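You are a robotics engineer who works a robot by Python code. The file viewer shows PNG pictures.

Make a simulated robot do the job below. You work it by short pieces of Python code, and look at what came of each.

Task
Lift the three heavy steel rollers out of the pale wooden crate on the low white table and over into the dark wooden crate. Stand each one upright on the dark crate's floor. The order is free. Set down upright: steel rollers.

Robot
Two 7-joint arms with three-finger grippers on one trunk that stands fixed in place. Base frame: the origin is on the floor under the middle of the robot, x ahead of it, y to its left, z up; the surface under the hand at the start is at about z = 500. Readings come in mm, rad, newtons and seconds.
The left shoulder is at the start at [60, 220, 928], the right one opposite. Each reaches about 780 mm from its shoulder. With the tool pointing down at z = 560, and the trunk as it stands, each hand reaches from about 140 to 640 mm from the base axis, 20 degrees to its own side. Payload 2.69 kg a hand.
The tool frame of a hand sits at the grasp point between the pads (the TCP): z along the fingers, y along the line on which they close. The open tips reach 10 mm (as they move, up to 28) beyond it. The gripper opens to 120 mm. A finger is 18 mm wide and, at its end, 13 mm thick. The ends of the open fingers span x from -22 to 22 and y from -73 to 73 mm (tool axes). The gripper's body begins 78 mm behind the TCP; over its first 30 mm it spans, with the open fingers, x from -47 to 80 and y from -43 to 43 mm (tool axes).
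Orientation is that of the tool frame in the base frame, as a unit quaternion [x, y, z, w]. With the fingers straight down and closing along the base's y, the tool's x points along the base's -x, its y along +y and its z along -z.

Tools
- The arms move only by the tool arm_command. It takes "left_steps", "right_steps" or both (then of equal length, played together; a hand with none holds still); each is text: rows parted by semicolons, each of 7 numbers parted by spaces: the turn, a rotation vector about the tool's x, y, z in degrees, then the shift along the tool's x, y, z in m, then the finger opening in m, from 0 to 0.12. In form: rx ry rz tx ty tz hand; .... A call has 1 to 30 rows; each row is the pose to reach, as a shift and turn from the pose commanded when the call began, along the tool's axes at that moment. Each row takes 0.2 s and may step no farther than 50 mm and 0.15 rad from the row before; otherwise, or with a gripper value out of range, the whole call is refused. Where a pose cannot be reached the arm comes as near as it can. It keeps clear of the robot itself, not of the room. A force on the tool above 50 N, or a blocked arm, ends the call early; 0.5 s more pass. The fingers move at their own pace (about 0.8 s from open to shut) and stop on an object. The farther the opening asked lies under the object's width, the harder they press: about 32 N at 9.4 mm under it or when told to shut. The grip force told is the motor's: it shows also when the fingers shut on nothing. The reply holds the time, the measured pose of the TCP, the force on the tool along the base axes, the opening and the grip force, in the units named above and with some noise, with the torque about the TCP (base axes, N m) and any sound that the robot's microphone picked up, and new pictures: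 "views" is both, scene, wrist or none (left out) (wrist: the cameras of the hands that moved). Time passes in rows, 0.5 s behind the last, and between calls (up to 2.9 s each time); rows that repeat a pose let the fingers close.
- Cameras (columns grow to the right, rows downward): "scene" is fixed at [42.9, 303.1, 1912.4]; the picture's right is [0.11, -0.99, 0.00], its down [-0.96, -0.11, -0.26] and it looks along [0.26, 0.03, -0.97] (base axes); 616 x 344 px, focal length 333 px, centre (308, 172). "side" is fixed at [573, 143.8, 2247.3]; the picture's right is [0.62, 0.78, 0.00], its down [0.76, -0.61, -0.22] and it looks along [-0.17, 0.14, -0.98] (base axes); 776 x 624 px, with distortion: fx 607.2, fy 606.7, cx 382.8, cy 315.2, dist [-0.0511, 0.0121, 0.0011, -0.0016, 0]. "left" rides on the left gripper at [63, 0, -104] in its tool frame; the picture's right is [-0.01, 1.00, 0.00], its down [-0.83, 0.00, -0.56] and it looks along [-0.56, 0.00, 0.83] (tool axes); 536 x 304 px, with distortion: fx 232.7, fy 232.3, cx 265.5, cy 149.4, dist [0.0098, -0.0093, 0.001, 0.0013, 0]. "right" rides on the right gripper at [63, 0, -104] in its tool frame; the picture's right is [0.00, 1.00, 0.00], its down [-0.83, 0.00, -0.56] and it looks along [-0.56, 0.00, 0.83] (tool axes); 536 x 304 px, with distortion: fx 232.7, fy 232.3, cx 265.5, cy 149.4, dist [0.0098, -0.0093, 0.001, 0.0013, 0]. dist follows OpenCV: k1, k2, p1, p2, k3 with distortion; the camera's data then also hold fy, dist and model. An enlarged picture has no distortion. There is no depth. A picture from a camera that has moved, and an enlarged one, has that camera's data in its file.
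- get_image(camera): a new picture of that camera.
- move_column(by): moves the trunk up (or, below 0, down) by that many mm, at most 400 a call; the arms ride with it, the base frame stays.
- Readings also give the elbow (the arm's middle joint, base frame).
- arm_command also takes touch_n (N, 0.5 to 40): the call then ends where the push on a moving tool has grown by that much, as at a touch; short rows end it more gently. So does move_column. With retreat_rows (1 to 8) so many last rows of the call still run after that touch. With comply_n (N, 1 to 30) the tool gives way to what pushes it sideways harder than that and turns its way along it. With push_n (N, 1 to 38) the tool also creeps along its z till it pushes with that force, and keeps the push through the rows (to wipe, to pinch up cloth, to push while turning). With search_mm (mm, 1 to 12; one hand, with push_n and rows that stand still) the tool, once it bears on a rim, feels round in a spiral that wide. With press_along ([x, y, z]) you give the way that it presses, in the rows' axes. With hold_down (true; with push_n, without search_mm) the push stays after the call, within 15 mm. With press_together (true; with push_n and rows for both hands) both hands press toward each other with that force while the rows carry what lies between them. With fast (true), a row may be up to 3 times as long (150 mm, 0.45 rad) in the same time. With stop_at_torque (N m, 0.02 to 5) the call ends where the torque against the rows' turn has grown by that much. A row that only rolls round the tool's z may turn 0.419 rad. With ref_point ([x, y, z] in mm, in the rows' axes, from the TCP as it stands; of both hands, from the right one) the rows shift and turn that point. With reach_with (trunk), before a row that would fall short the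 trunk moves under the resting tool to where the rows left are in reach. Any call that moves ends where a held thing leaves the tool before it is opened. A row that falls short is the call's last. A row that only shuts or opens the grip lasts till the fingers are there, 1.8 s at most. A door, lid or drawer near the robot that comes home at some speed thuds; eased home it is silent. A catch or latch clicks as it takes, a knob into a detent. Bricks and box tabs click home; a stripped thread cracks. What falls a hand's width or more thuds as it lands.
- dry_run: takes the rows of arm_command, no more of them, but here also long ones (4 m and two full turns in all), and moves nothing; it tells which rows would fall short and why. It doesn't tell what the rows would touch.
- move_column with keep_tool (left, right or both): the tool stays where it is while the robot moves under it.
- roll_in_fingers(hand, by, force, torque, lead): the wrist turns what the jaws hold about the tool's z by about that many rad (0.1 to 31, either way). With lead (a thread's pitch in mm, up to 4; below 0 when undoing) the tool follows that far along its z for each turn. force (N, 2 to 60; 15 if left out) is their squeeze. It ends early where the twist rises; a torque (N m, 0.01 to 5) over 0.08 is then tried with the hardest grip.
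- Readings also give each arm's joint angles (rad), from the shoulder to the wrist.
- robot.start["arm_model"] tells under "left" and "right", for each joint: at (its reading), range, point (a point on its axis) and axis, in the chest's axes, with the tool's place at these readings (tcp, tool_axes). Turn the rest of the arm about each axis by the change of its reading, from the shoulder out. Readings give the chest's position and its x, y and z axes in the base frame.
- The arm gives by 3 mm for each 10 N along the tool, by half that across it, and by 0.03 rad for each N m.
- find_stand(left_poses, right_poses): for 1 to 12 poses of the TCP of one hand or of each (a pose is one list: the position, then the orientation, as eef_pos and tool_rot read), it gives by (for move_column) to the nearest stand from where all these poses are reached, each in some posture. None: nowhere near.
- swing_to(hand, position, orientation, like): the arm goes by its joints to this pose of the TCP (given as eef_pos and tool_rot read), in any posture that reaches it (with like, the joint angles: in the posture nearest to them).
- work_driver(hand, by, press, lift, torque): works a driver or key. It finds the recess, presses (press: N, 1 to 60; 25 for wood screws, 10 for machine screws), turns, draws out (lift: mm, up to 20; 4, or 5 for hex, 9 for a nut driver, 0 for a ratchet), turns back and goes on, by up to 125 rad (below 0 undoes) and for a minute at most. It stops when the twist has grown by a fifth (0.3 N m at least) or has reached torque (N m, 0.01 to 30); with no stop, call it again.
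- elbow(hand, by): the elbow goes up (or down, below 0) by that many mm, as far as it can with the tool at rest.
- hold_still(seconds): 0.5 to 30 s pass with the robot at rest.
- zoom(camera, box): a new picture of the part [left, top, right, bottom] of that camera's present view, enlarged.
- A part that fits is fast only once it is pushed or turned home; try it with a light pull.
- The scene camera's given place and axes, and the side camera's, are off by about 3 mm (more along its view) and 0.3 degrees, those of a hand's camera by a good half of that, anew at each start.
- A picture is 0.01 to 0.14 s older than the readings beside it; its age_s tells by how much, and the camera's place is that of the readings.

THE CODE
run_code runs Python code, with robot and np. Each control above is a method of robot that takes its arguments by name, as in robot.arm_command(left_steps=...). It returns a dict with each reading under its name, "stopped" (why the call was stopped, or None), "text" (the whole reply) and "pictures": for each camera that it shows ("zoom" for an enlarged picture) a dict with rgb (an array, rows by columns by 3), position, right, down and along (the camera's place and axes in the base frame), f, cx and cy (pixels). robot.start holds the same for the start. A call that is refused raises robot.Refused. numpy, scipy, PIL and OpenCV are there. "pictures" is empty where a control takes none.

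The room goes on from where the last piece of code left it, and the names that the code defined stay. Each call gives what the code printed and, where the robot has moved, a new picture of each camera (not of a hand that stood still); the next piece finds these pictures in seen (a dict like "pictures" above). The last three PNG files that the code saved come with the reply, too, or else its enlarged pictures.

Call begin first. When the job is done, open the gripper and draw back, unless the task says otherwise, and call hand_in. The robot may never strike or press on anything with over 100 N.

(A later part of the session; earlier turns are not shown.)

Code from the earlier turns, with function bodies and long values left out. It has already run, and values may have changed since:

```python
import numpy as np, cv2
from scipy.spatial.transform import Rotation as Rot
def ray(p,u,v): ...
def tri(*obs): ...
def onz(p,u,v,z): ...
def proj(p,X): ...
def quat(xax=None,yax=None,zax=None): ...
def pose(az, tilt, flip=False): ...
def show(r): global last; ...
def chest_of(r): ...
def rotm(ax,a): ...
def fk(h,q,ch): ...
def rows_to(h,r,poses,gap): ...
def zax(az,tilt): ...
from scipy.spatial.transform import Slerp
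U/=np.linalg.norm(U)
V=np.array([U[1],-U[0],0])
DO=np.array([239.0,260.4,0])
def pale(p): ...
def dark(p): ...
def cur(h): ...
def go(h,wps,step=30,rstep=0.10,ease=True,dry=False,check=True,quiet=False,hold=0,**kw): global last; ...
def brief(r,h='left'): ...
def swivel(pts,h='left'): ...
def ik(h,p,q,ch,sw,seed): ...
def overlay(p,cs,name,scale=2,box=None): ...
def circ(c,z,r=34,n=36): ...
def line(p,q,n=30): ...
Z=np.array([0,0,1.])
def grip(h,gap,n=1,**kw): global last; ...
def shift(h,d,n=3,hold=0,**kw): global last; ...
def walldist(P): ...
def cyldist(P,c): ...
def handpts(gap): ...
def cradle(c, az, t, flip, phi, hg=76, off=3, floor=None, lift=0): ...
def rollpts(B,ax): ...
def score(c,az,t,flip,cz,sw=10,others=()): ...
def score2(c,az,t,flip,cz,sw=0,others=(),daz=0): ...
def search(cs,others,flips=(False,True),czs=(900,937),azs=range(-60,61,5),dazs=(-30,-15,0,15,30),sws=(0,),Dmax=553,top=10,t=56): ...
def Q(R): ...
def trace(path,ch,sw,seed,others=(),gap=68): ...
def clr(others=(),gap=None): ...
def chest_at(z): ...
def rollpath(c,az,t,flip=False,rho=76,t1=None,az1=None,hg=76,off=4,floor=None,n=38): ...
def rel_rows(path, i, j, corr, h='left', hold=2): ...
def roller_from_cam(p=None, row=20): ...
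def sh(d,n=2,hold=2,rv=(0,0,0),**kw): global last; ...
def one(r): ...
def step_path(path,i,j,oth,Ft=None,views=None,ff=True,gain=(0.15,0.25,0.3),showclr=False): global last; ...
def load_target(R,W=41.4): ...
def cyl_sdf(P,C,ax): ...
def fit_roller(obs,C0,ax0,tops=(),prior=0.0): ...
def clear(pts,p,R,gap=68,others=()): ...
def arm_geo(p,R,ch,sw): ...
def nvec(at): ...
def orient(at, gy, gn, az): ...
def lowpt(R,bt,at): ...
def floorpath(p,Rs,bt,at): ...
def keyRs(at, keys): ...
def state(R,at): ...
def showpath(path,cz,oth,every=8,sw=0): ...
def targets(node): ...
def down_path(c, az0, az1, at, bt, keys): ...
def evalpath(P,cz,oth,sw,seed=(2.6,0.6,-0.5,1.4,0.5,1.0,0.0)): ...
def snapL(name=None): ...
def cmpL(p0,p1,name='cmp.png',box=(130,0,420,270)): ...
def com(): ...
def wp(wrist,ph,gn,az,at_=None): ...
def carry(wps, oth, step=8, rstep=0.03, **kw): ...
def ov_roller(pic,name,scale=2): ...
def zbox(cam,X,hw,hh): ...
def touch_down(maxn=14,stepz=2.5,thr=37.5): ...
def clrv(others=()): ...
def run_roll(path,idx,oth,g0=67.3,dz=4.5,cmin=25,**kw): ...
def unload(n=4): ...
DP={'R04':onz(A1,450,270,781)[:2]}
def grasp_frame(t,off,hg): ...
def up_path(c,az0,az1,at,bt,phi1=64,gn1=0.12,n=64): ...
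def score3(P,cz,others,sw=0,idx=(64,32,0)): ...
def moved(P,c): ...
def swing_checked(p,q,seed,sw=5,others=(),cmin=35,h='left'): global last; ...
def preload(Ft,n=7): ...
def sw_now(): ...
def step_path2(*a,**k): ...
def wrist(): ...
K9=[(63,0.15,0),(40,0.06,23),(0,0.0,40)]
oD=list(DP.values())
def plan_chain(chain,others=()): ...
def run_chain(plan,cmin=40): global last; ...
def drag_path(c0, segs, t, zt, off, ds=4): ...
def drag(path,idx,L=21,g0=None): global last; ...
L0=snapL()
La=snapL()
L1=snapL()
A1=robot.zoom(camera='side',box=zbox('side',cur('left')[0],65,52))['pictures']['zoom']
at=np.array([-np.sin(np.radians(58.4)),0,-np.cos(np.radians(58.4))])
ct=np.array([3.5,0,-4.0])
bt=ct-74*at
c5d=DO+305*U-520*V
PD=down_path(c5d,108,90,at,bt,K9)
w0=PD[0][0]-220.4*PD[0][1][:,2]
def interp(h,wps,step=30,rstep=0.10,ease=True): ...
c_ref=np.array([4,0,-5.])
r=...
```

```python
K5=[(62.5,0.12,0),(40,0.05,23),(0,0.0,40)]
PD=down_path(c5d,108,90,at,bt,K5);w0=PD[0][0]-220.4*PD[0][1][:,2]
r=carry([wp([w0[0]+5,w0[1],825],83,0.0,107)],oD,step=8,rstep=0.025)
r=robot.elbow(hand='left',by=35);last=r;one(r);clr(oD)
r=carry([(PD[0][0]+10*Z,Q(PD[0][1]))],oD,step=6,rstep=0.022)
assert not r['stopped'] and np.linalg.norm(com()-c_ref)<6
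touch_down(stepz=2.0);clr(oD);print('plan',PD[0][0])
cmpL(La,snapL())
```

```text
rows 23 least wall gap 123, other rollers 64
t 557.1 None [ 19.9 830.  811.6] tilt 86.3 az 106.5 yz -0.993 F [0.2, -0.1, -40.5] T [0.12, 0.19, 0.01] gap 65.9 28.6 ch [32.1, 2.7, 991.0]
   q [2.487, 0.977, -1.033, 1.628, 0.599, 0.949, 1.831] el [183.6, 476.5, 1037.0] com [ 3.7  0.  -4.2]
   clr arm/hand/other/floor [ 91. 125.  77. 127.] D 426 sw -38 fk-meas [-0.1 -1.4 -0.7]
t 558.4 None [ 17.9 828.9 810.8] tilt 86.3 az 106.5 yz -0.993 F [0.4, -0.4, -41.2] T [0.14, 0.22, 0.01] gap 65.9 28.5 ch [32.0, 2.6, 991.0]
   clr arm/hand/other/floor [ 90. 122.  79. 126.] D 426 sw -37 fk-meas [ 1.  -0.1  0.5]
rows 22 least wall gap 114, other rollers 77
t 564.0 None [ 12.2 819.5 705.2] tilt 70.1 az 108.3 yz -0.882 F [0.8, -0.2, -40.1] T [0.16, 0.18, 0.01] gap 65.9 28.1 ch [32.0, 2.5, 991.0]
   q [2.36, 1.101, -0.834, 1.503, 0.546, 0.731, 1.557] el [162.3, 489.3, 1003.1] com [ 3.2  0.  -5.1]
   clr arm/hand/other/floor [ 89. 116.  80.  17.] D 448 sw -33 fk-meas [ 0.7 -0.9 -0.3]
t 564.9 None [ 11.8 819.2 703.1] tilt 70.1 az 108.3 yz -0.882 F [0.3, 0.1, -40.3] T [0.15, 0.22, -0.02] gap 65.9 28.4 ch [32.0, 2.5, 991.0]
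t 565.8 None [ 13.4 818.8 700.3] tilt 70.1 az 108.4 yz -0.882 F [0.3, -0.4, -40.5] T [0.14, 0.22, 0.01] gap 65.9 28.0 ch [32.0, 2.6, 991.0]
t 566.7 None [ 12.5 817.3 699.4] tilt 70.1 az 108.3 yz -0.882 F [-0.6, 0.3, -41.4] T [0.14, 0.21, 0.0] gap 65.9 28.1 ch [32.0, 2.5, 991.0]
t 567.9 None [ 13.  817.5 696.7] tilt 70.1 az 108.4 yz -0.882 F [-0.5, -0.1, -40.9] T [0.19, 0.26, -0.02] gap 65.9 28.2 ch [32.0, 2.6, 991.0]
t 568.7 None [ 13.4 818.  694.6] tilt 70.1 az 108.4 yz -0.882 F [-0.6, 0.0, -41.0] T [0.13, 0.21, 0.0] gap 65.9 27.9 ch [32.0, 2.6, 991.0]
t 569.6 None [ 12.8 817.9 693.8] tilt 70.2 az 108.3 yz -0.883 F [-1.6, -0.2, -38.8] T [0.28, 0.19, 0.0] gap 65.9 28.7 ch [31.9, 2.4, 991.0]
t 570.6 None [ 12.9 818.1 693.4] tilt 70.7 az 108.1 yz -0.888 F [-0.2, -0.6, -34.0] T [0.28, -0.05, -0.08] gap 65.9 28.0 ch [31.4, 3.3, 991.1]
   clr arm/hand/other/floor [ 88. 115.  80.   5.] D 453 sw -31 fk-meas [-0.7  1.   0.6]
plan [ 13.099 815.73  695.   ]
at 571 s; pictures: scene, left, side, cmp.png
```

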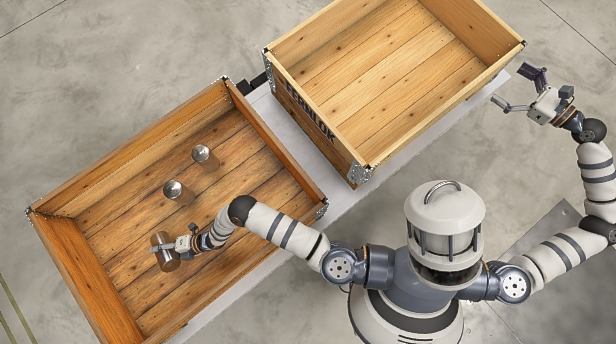

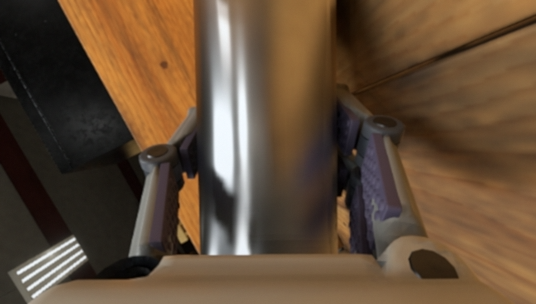

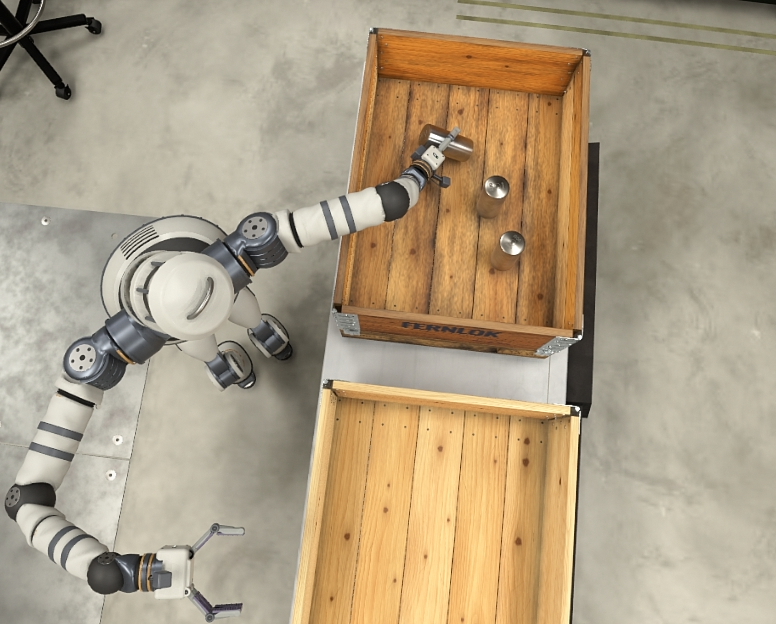

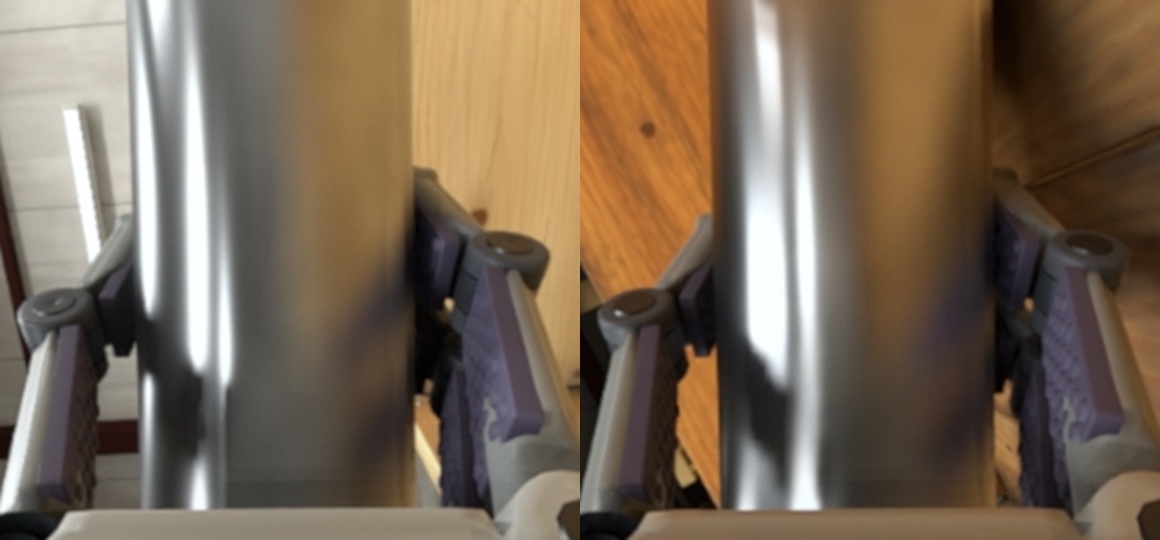

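```python
p,q=cur('left');R=Rot.from_quat(q).as_matrix();s0=state(R,at);print(s0)
PD=floorpath(p,keyRs(at,[(*s0,0),(40,0.05,101,24),(0,0.0,90,40)]),bt,at)
print(robot.dry_run(left_steps=rel_rows(PD[::4],0,16,[0,0,0]))['text'])
k=run_roll(PD,[0,3,7,11,15,19,23,27,31,35,39,43,47,51,55,58,61,64],oD,g0=66.4,dz=4.5,cmin=35)
ov_roller(snapL(),'o1.png')
```

```text
(np.float64(63.327579867253995), np.float64(0.11459282061142155), np.float64(108.1249561116403))
every row is in reach
3 None p [ 13.4 822.4 697.1] dev [-1.1  1.   1.2] rdev [-0.2  0.3  0. ] yz -0.86 F [0.7, -0.3, -31.7] Ft [ -2.  -2. -32.] T [0.49, -0.15, 0.01] gap 65.9
7 None p [ 16.7 825.9 700. ] dev [-0.3  0.2  1. ] rdev [-0.1  0.2  0.1] yz -0.83 F [-2.4, -3.2, -27.7] Ft [ -2.  -2. -30.] T [0.31, -0.2, -0.09] gap 65.9
11 None p [ 19.6 829.8 702.8] dev [-0.3 -0.2  1. ] rdev [-0.2 -0.1  0.2] yz -0.79 F [-1.7, -0.8, -30.6] Ft [ -3.  -2. -29.] T [0.33, 0.03, 0.07] gap 65.9
15 None p [ 25.1 835.7 705.5] dev [1.8 1.6 1.3] rdev [-0.1  0.   0.2] yz -0.75 F [-4.0, -2.0, -25.3] Ft [ -3.  -2. -27.] T [0.45, -0.01, 0.04] gap 65.9
19 None p [ 28.2 839.5 707.1] dev [1.1 1.5 0.8] rdev [-0.1  0.1  0.1] yz -0.70 F [-3.9, 0.2, -25.8] Ft [ -4.  -2. -26.] T [0.45, 0.0, 0.05] gap 65.9
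23 None p [ 32.3 841.4 709.7] dev [ 1.1 -0.3  1.4] rdev [0.1 0.3 0.1] yz -0.65 F [-2.6, -5.8, -17.1] Ft [ -4.  -2. -25.] T [0.06, -0.22, -0.07] gap 65.9
27 None p [ 36.3 846.1 711.5] dev [0.6 0.7 1.6] rdev [-0.3 -0.1  0.4] yz -0.59 F [-2.5, -1.3, -20.7] Ft [ -4.  -2. -23.] T [0.16, -0.01, -0.06] gap 65.9
31 None p [ 41.2 849.4 712.4] dev [0.6 0.7 1.3] rdev [-0.4  0.   0.8] yz -0.53 F [-4.6, -2.5, -20.2] Ft [ -3.  -1. -22.] T [0.07, 0.21, 0.0] gap 65.9
35 None p [ 46.6 850.8 712.8] dev [ 0.8 -0.8  0.9] rdev [-0.2  0.4  0.3] yz -0.48 F [-2.1, -2.2, -21.3] Ft [ -2.  -1. -22.] T [0.15, 0.03, -0.02] gap 65.9
39 None p [ 51.3 854.3 713.5] dev [-0.   0.4  1.2] rdev [-0.2  0.1  0.4] yz -0.42 F [0.0, -1.1, -21.3] Ft [ -1.  -0. -22.] T [0.22, 0.04, -0.03] gap 65.9
43 None p [ 56.5 855.1 713.8] dev [-0.6 -0.4  1.5] rdev [-0.1  0.5  0.4] yz -0.35 F [-0.1, -1.2, -21.7] Ft [  1.   0. -22.] T [0.17, 0.17, -0.01] gap 65.9
47 None p [ 64.2 854.7 713.8] dev [ 1.2 -1.8  1.9] rdev [-0.2  0.2  0.9] yz -0.28 F [-0.3, 1.3, -20.1] Ft [  2.   0. -21.] T [0.1, 0.2, 0.0] gap 65.9
51 None p [ 69.7 856.4 712.2] dev [ 0.7 -0.4  1. ] rdev [-0.2  0.6  0.3] yz -0.22 F [0.6, 0.4, -20.9] Ft [  4.   0. -21.] T [0.0, 0.17, 0.02] gap 65.9
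55 None p [ 77.5 856.9 711.2] dev [2.5 0.6 1.2] rdev [-0.2  0.7  0.8] yz -0.14 F [1.5, 1.2, -16.5] Ft [  5.   0. -21.] T [-0.06, 0.3, 0.03] gap 65.9
58 None p [ 80.7 856.7 710.2] dev [1.3 1.2 1.3] rdev [-0.2  0.6  0.4] yz -0.10 F [4.8, -1.0, -20.6] Ft [  6.   0. -21.] T [-0.06, 0.09, 0.07] gap 65.9
61 None p [ 85.4 854.3 708.9] dev [1.7 0.  1.4] rdev [0.  0.6 0.3] yz -0.05 F [6.1, 0.6, -22.4] Ft [  6.  -0. -21.] T [-0.04, 0.07, 0.13] gap 65.9
64 None p [ 87.5 854.4 708.4] dev [-0.3  1.7  2.4] rdev [-0.1  0.6  0.6] yz 0.01 F [3.3, 2.9, -17.0] Ft [  6.  -0. -20.] T [-0.03, 0.38, 0.11] gap 65.9
   clr arm/hand/other/floor [109. 170.  57.  43.] D 474 sw -50 fk-meas [-0.1 -0.7 -0.7]
at 593 s; pictures: scene, left, side, o1.png
```

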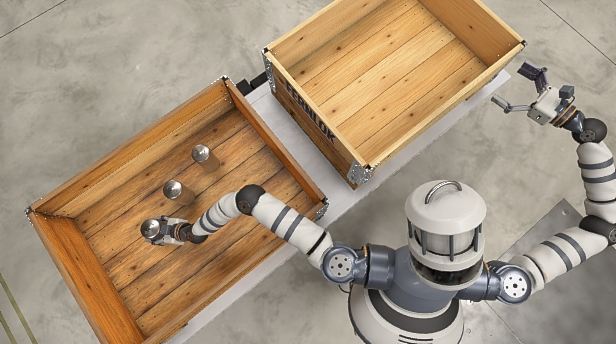

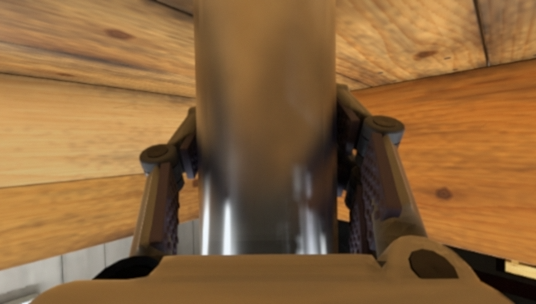

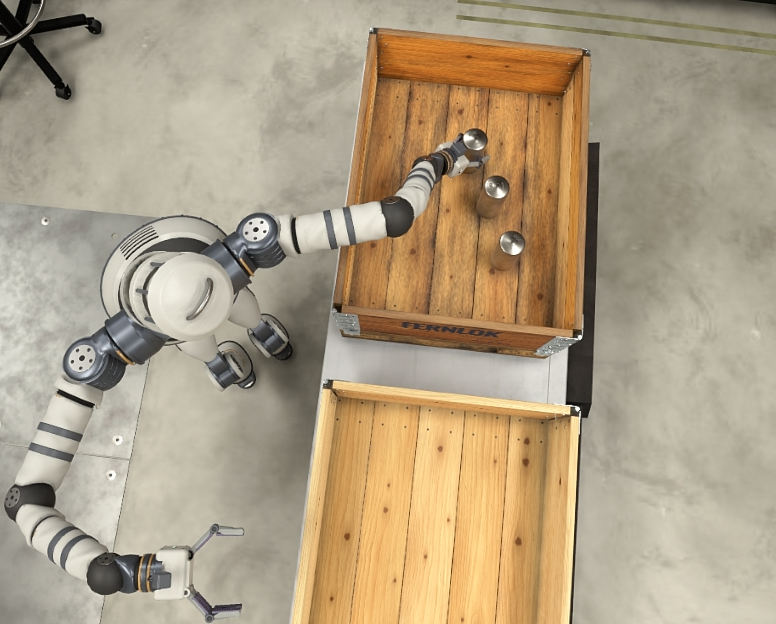

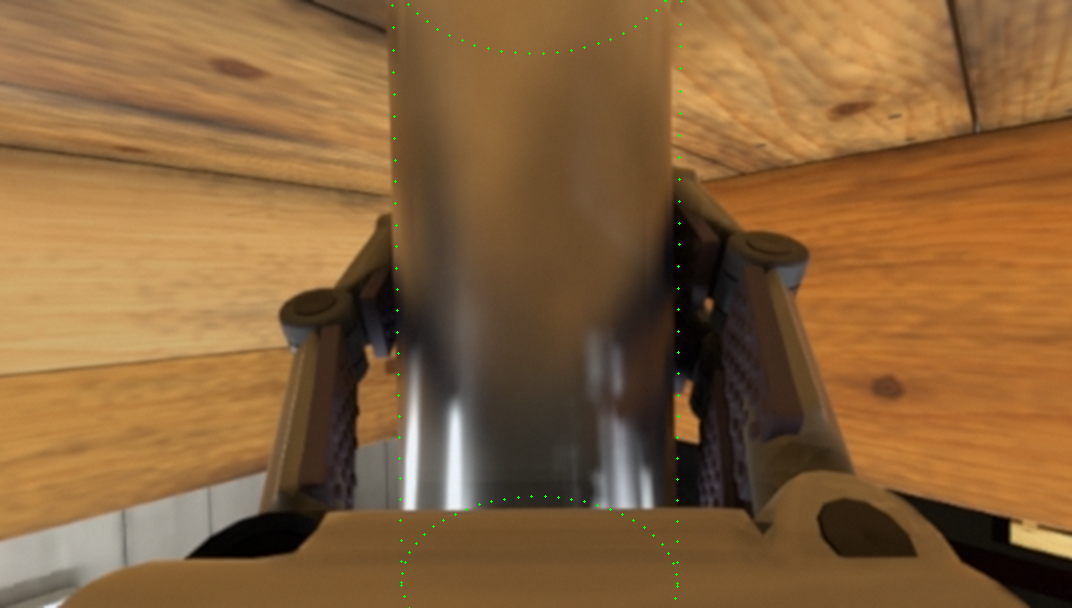

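```python
print(cur('left'))
unload()
print(cur('left'))
```

```text
(array([ 87.5, 854.4, 708.4]), array([-0.616,  0.622,  0.344,  0.339]))
t 594.3 None [ 87.6 854.3 708.4] tilt 58.0 az 89.8 yz 0.010 F [-0.1, 4.2, -7.7] T [0.17, 0.29, 0.01] gap 65.9 28.2 ch [31.2, 2.1, 991.4]
t 595.4 None [ 87.6 854.2 708.4] tilt 58.0 az 89.8 yz 0.010 F [0.4, 2.6, -1.0] T [0.19, 0.27, -0.05] gap 65.9 28.2 ch [31.2, 1.6, 991.4]
(array([ 87.6, 854.2, 708.4]), array([-0.614,  0.623,  0.344,  0.341]))
at 595 s; pictures: scene, side
```

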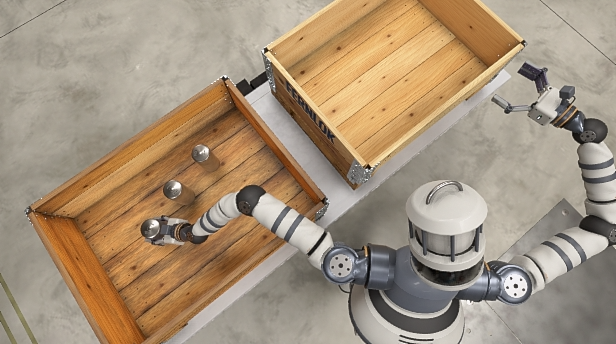

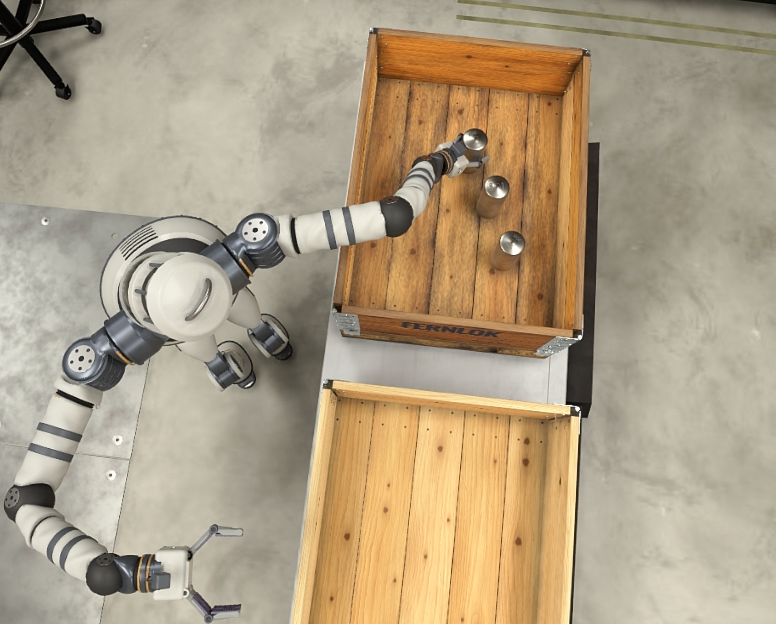

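```python
grip('left',0.0655,3); grip('left',0.072,2); grip('left',0.100,1)
p,q=cur('left'); print(p,q)
z=robot.zoom(camera='side',box=[420,100,560,290])
z=robot.zoom(camera='scene',box=[110,120,250,270])
```

```text
t 597.4 stop None [ 88.1 852.5 710.3] tilt 58.1 az 89.8 yz 0.011 F [1.1, 0.3, 1.0] T [0.0, 0.02, 0.01] gap 65.9 1.8 
     q [2.194, 0.998, -0.97, 1.344, -0.255, 0.52, 1.11] el [187.1, 477.3, 989.5] chest [32.1, -0.1, 990.8]
   >> left joints allow a turn about the tool's z of: [6.283, -2.793]
t 599.2 stop None [ 87.9 852.9 705.9] tilt 58.3 az 90.3 yz 0.008 F [0.5, -1.3, -0.6] T [-0.03, 0.0, 0.03] gap 72.0 0.1 
     q [2.175, 1.0, -0.951, 1.332, -0.234, 0.51, 1.103] el [190.0, 479.4, 987.2] chest [32.1, -0.0, 990.8]
   >> left joints allow a turn about the tool's z of: [6.283, -2.793]
t 600.2 stop None [ 88.  852.9 705.8] tilt 58.3 az 90.3 yz 0.008 F [0.1, 0.8, 0.1] T [0.01, 0.01, -0.01] gap 100.1 0.1 
     q [2.173, 0.998, -0.951, 1.332, -0.234, 0.51, 1.103] el [190.0, 479.4, 987.2] chest [32.1, 0.1, 990.8]
   >> left joints allow a turn about the tool's z of: [6.283, -2.793]
[ 88.  852.9 705.8] [-0.616  0.619  0.347  0.342]
at 600 s; pictures: scene, left, side, 763_zoom.png, 764_zoom.png
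```

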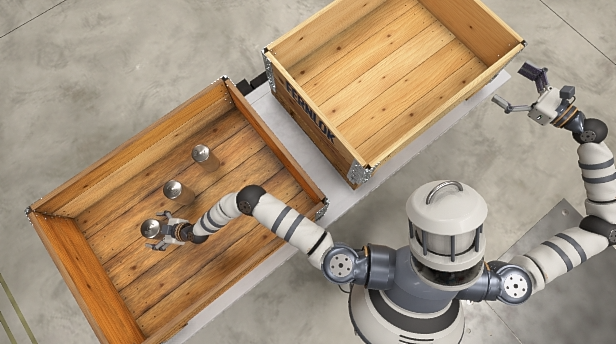

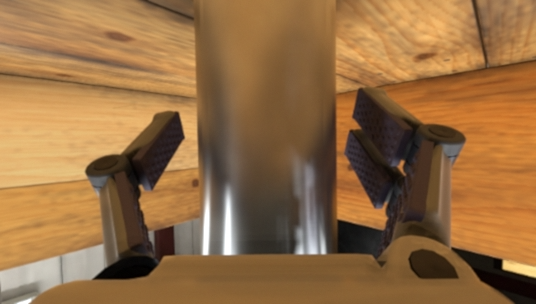

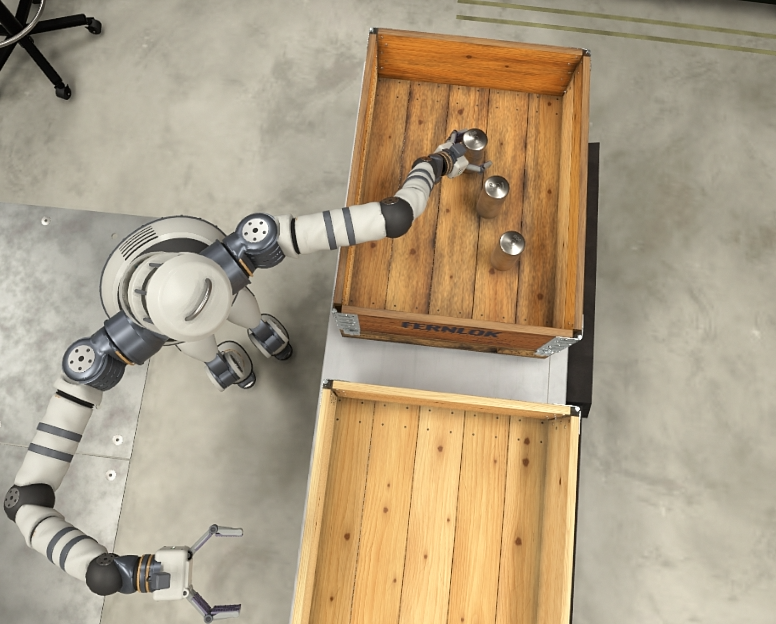

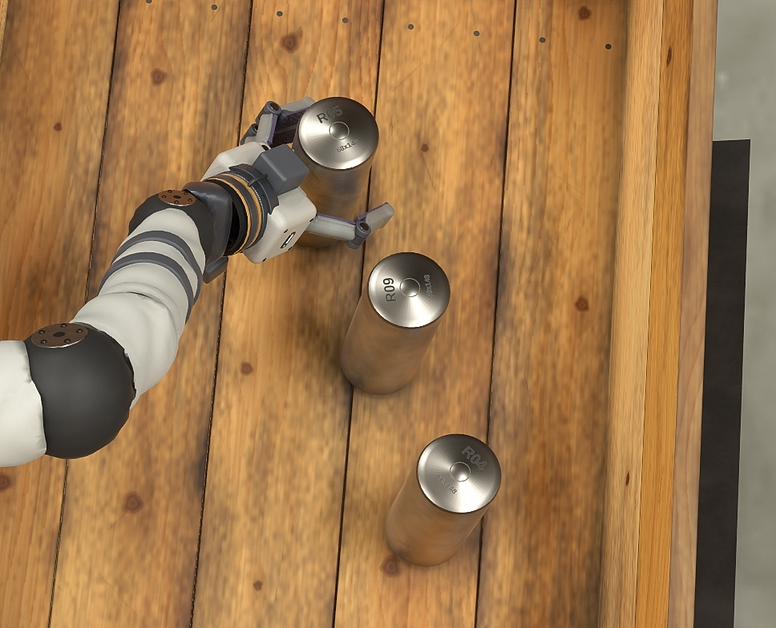

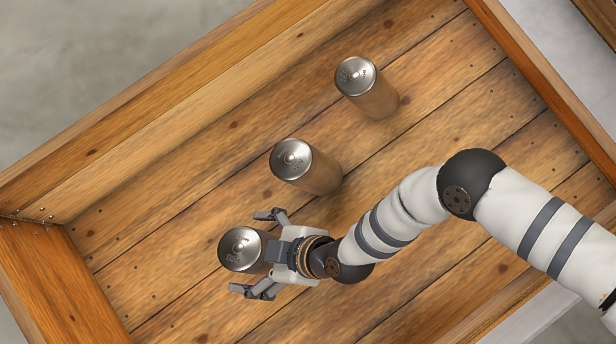

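```python
p,q=cur('left'); DP['R05']=p[:2].copy(); b_=np.array([0,1.,0])
P0=p.copy(); Q0=q.copy()
go('left',[(p-22*b_+12*Z,q)],step=6,quiet=True,touch_n=8); one(last)
print(clr(oD), sw_now())
r=robot.elbow(hand='left',by=50); last=r; one(r)
print(clr(oD), sw_now())
```

```text
t 602.3 None [ 87.1 832.8 710.9] tilt 58.3 az 90.3 yz 0.008 F [0.1, -0.2, 0.1] T [0.02, -0.01, -0.05] gap 100.1 0.0 ch [32.1, -0.0, 990.8]
   clr arm/hand/other/floor [112. 155.  39.  52.] D 454 sw -52 fk-meas [0.6 0.  0.3]
None -51.879631638930526
t 603.6 None [ 87.  832.9 710.5] tilt 58.1 az 90.4 yz 0.011 F [0.0, 0.0, 0.3] T [0.02, -0.03, -0.01] gap 100.1 0.0 ch [32.2, 0.4, 988.6]
   clr arm/hand/other/floor [111. 155.  39.  52.] D 454 sw -23 fk-meas [ 0.9  0.1 -1. ]
None -22.71751987262676
at 604 s; pictures: scene, left, side
```

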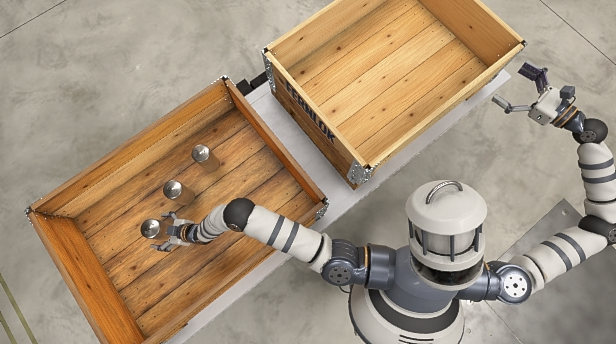

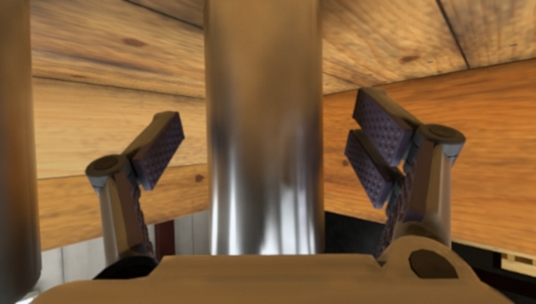

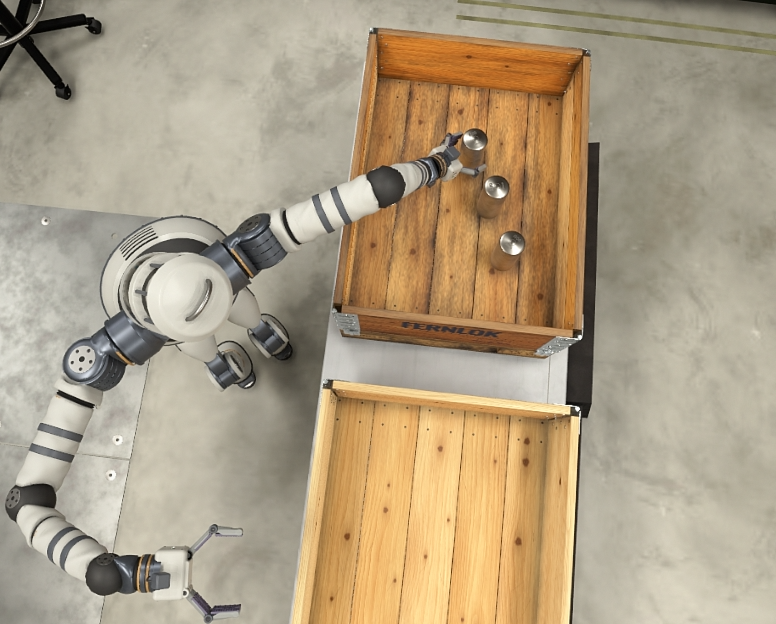

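```python
go('left',[(P0-40*b_+70*Z,Q0),(P0-45*b_+200*Z,Q0)],step=15,quiet=True); one(last)
print(clr(oD), sw_now())
```

```text
t 607.6 None [ 88.6 807.3 906.1] tilt 58.1 az 90.2 yz 0.009 F [0.0, 0.8, 0.5] T [-0.01, 0.0, -0.01] gap 100.1 0.2 ch [30.5, 0.4, 990.0]
   clr arm/hand/other/floor [159. 156. 108. 247.] D 403 sw -55 fk-meas [-0.6 -0.3 -0.9]
None -54.80509861059356
at 608 s; pictures: scene, left, side
```

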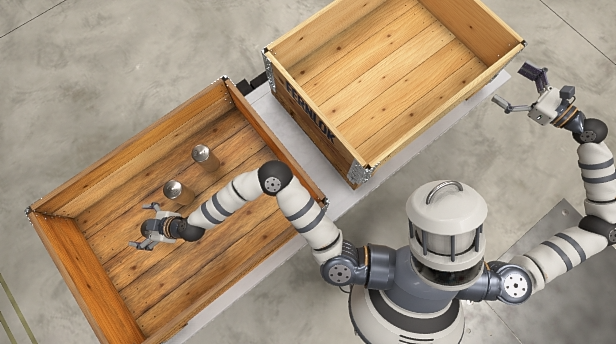

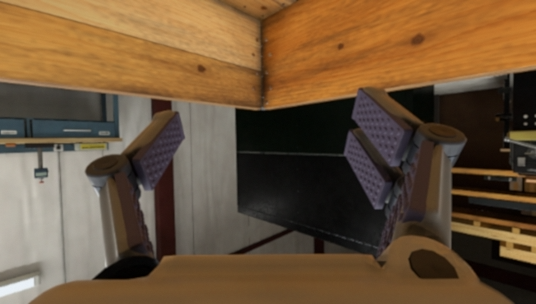

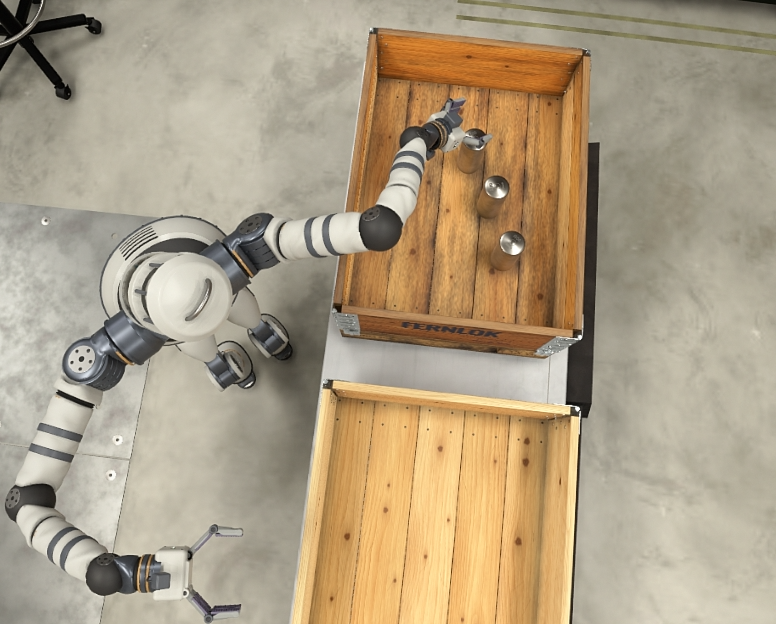

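```python
p,q=cur('left')
go('left',[(p+110*Z-30*b_,Q0)],step=15,quiet=True); one(last)
print(clr(oD), sw_now())
grip('left',0.12,1)
r=robot.hold_still(seconds=2); last=r; one(r)
print({k:r[k] for k in r if k.startswith('right') and ('pos' in k or 'gap' in k or 'open' in k or 'force' in k)})
z1=robot.zoom(camera='side',box=[420,100,560,290])
z2=robot.zoom(camera='scene',box=[110,120,250,270])
print(list(robot.start['pictures'].keys()))
from PIL import Image
s0=robot.start['pictures']['side']['rgb']; s1=robot.get_image(camera='side')['pictures']['side']['rgb']
Image.fromarray(np.hstack([s0,s1]).astype(np.uint8)).save('cmp_side.png')
Image.fromarray(z1['pictures']['zoom']['rgb'].astype(np.uint8)).save('z_side.png')
Image.fromarray(z2['pictures']['zoom']['rgb'].astype(np.uint8)).save('z_scene.png')
```

```text
t 610.3 None [  87.5  775.4 1015.3] tilt 58.7 az 90.0 yz 0.002 F [0.4, -0.5, -0.2] T [0.01, 0.02, 0.01] gap 100.1 0.0 ch [32.2, 0.8, 991.5]
   clr arm/hand/other/floor [165. 212. 215. 356.] D 398 sw -67 fk-meas [1.1 1.4 0.4]
None -67.1320546843598
t 611.3 stop None [  87.6  775.3 1015.3] tilt 58.7 az 90.0 yz 0.002 F [0.2, 0.2, 0.7] T [0.02, -0.03, -0.01] gap 119.8 0.2 
     q [2.623, 0.45, -1.908, 1.775, -1.236, 0.834, 2.026] el [249.4, 370.2, 1132.3] chest [32.2, 0.8, 991.5]
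   >> left joints allow a turn about the tool's z of: [6.283, -1.047]
t 613.3 None [  87.5  775.3 1015.3] tilt 58.7 az 90.0 yz 0.002 F [0.4, 0.3, -0.7] T [0.02, 0.02, -0.02] gap 119.8 0.0 ch [32.2, 0.8, 991.5]
{'right_eef_pos': [570.0, -189.2, 1099.6], 'right_contact_force': [-0.2, -0.2, 0.9], 'right_mean force': [-0.1, 0.1, 0.07], 'right_finger_gap': 119.9, 'right_finger_force': 0.0}
['scene', 'right', 'left', 'side']
at 613 s; pictures: scene, left, side, cmp_side.png, z_side.png, z_scene.png
```

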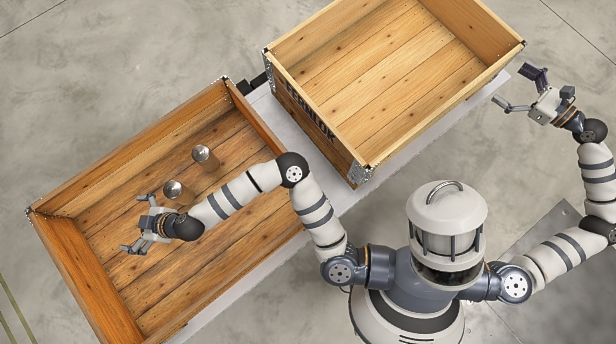

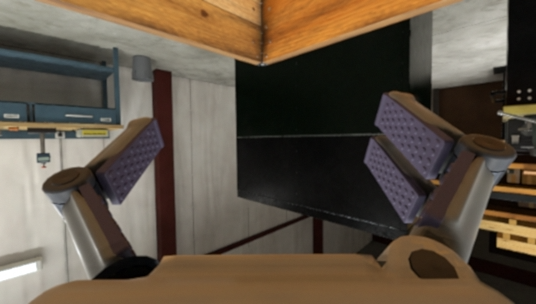

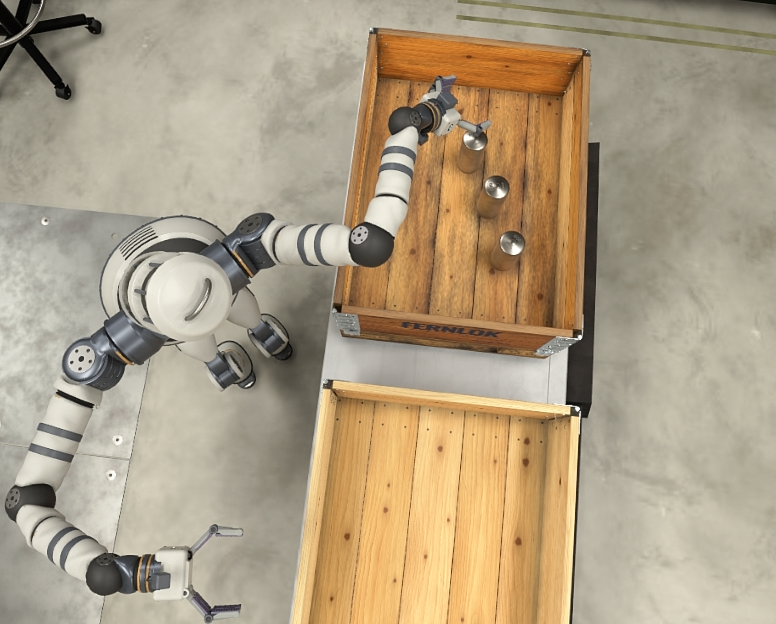

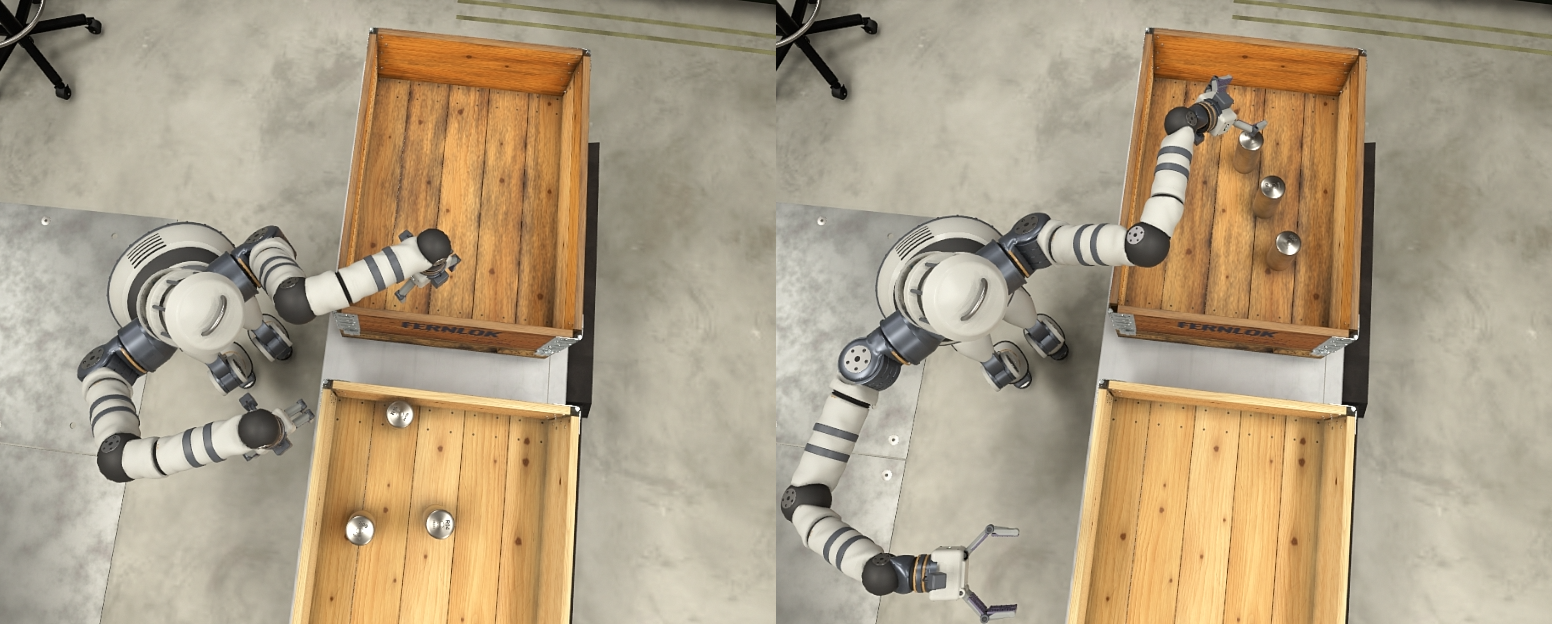

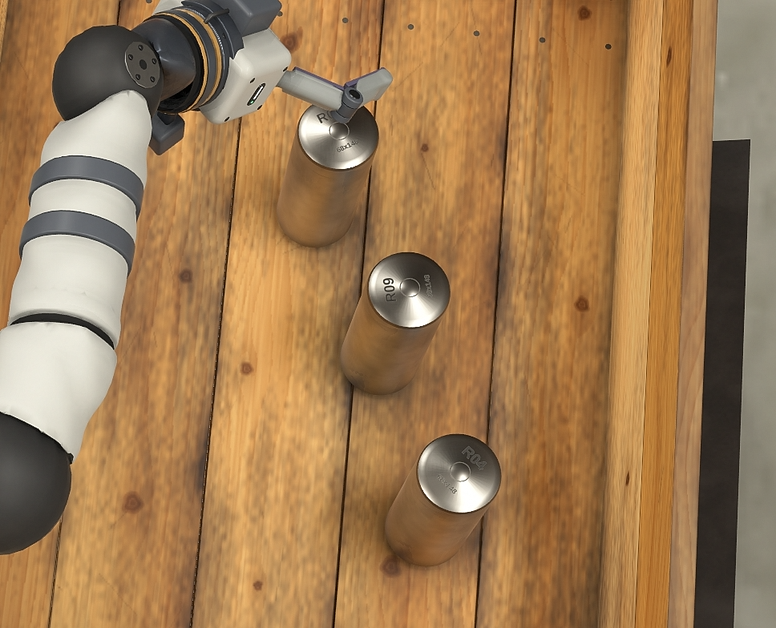

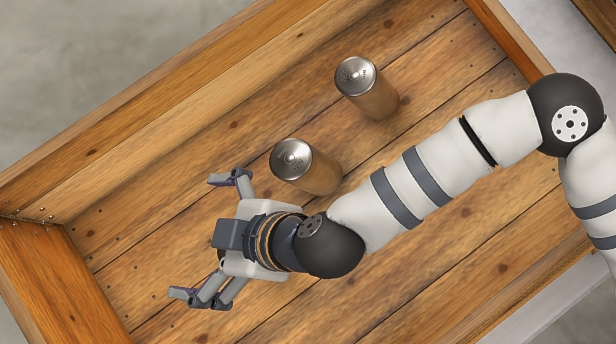

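Request:
hand_in()

```text
Handed in.
```

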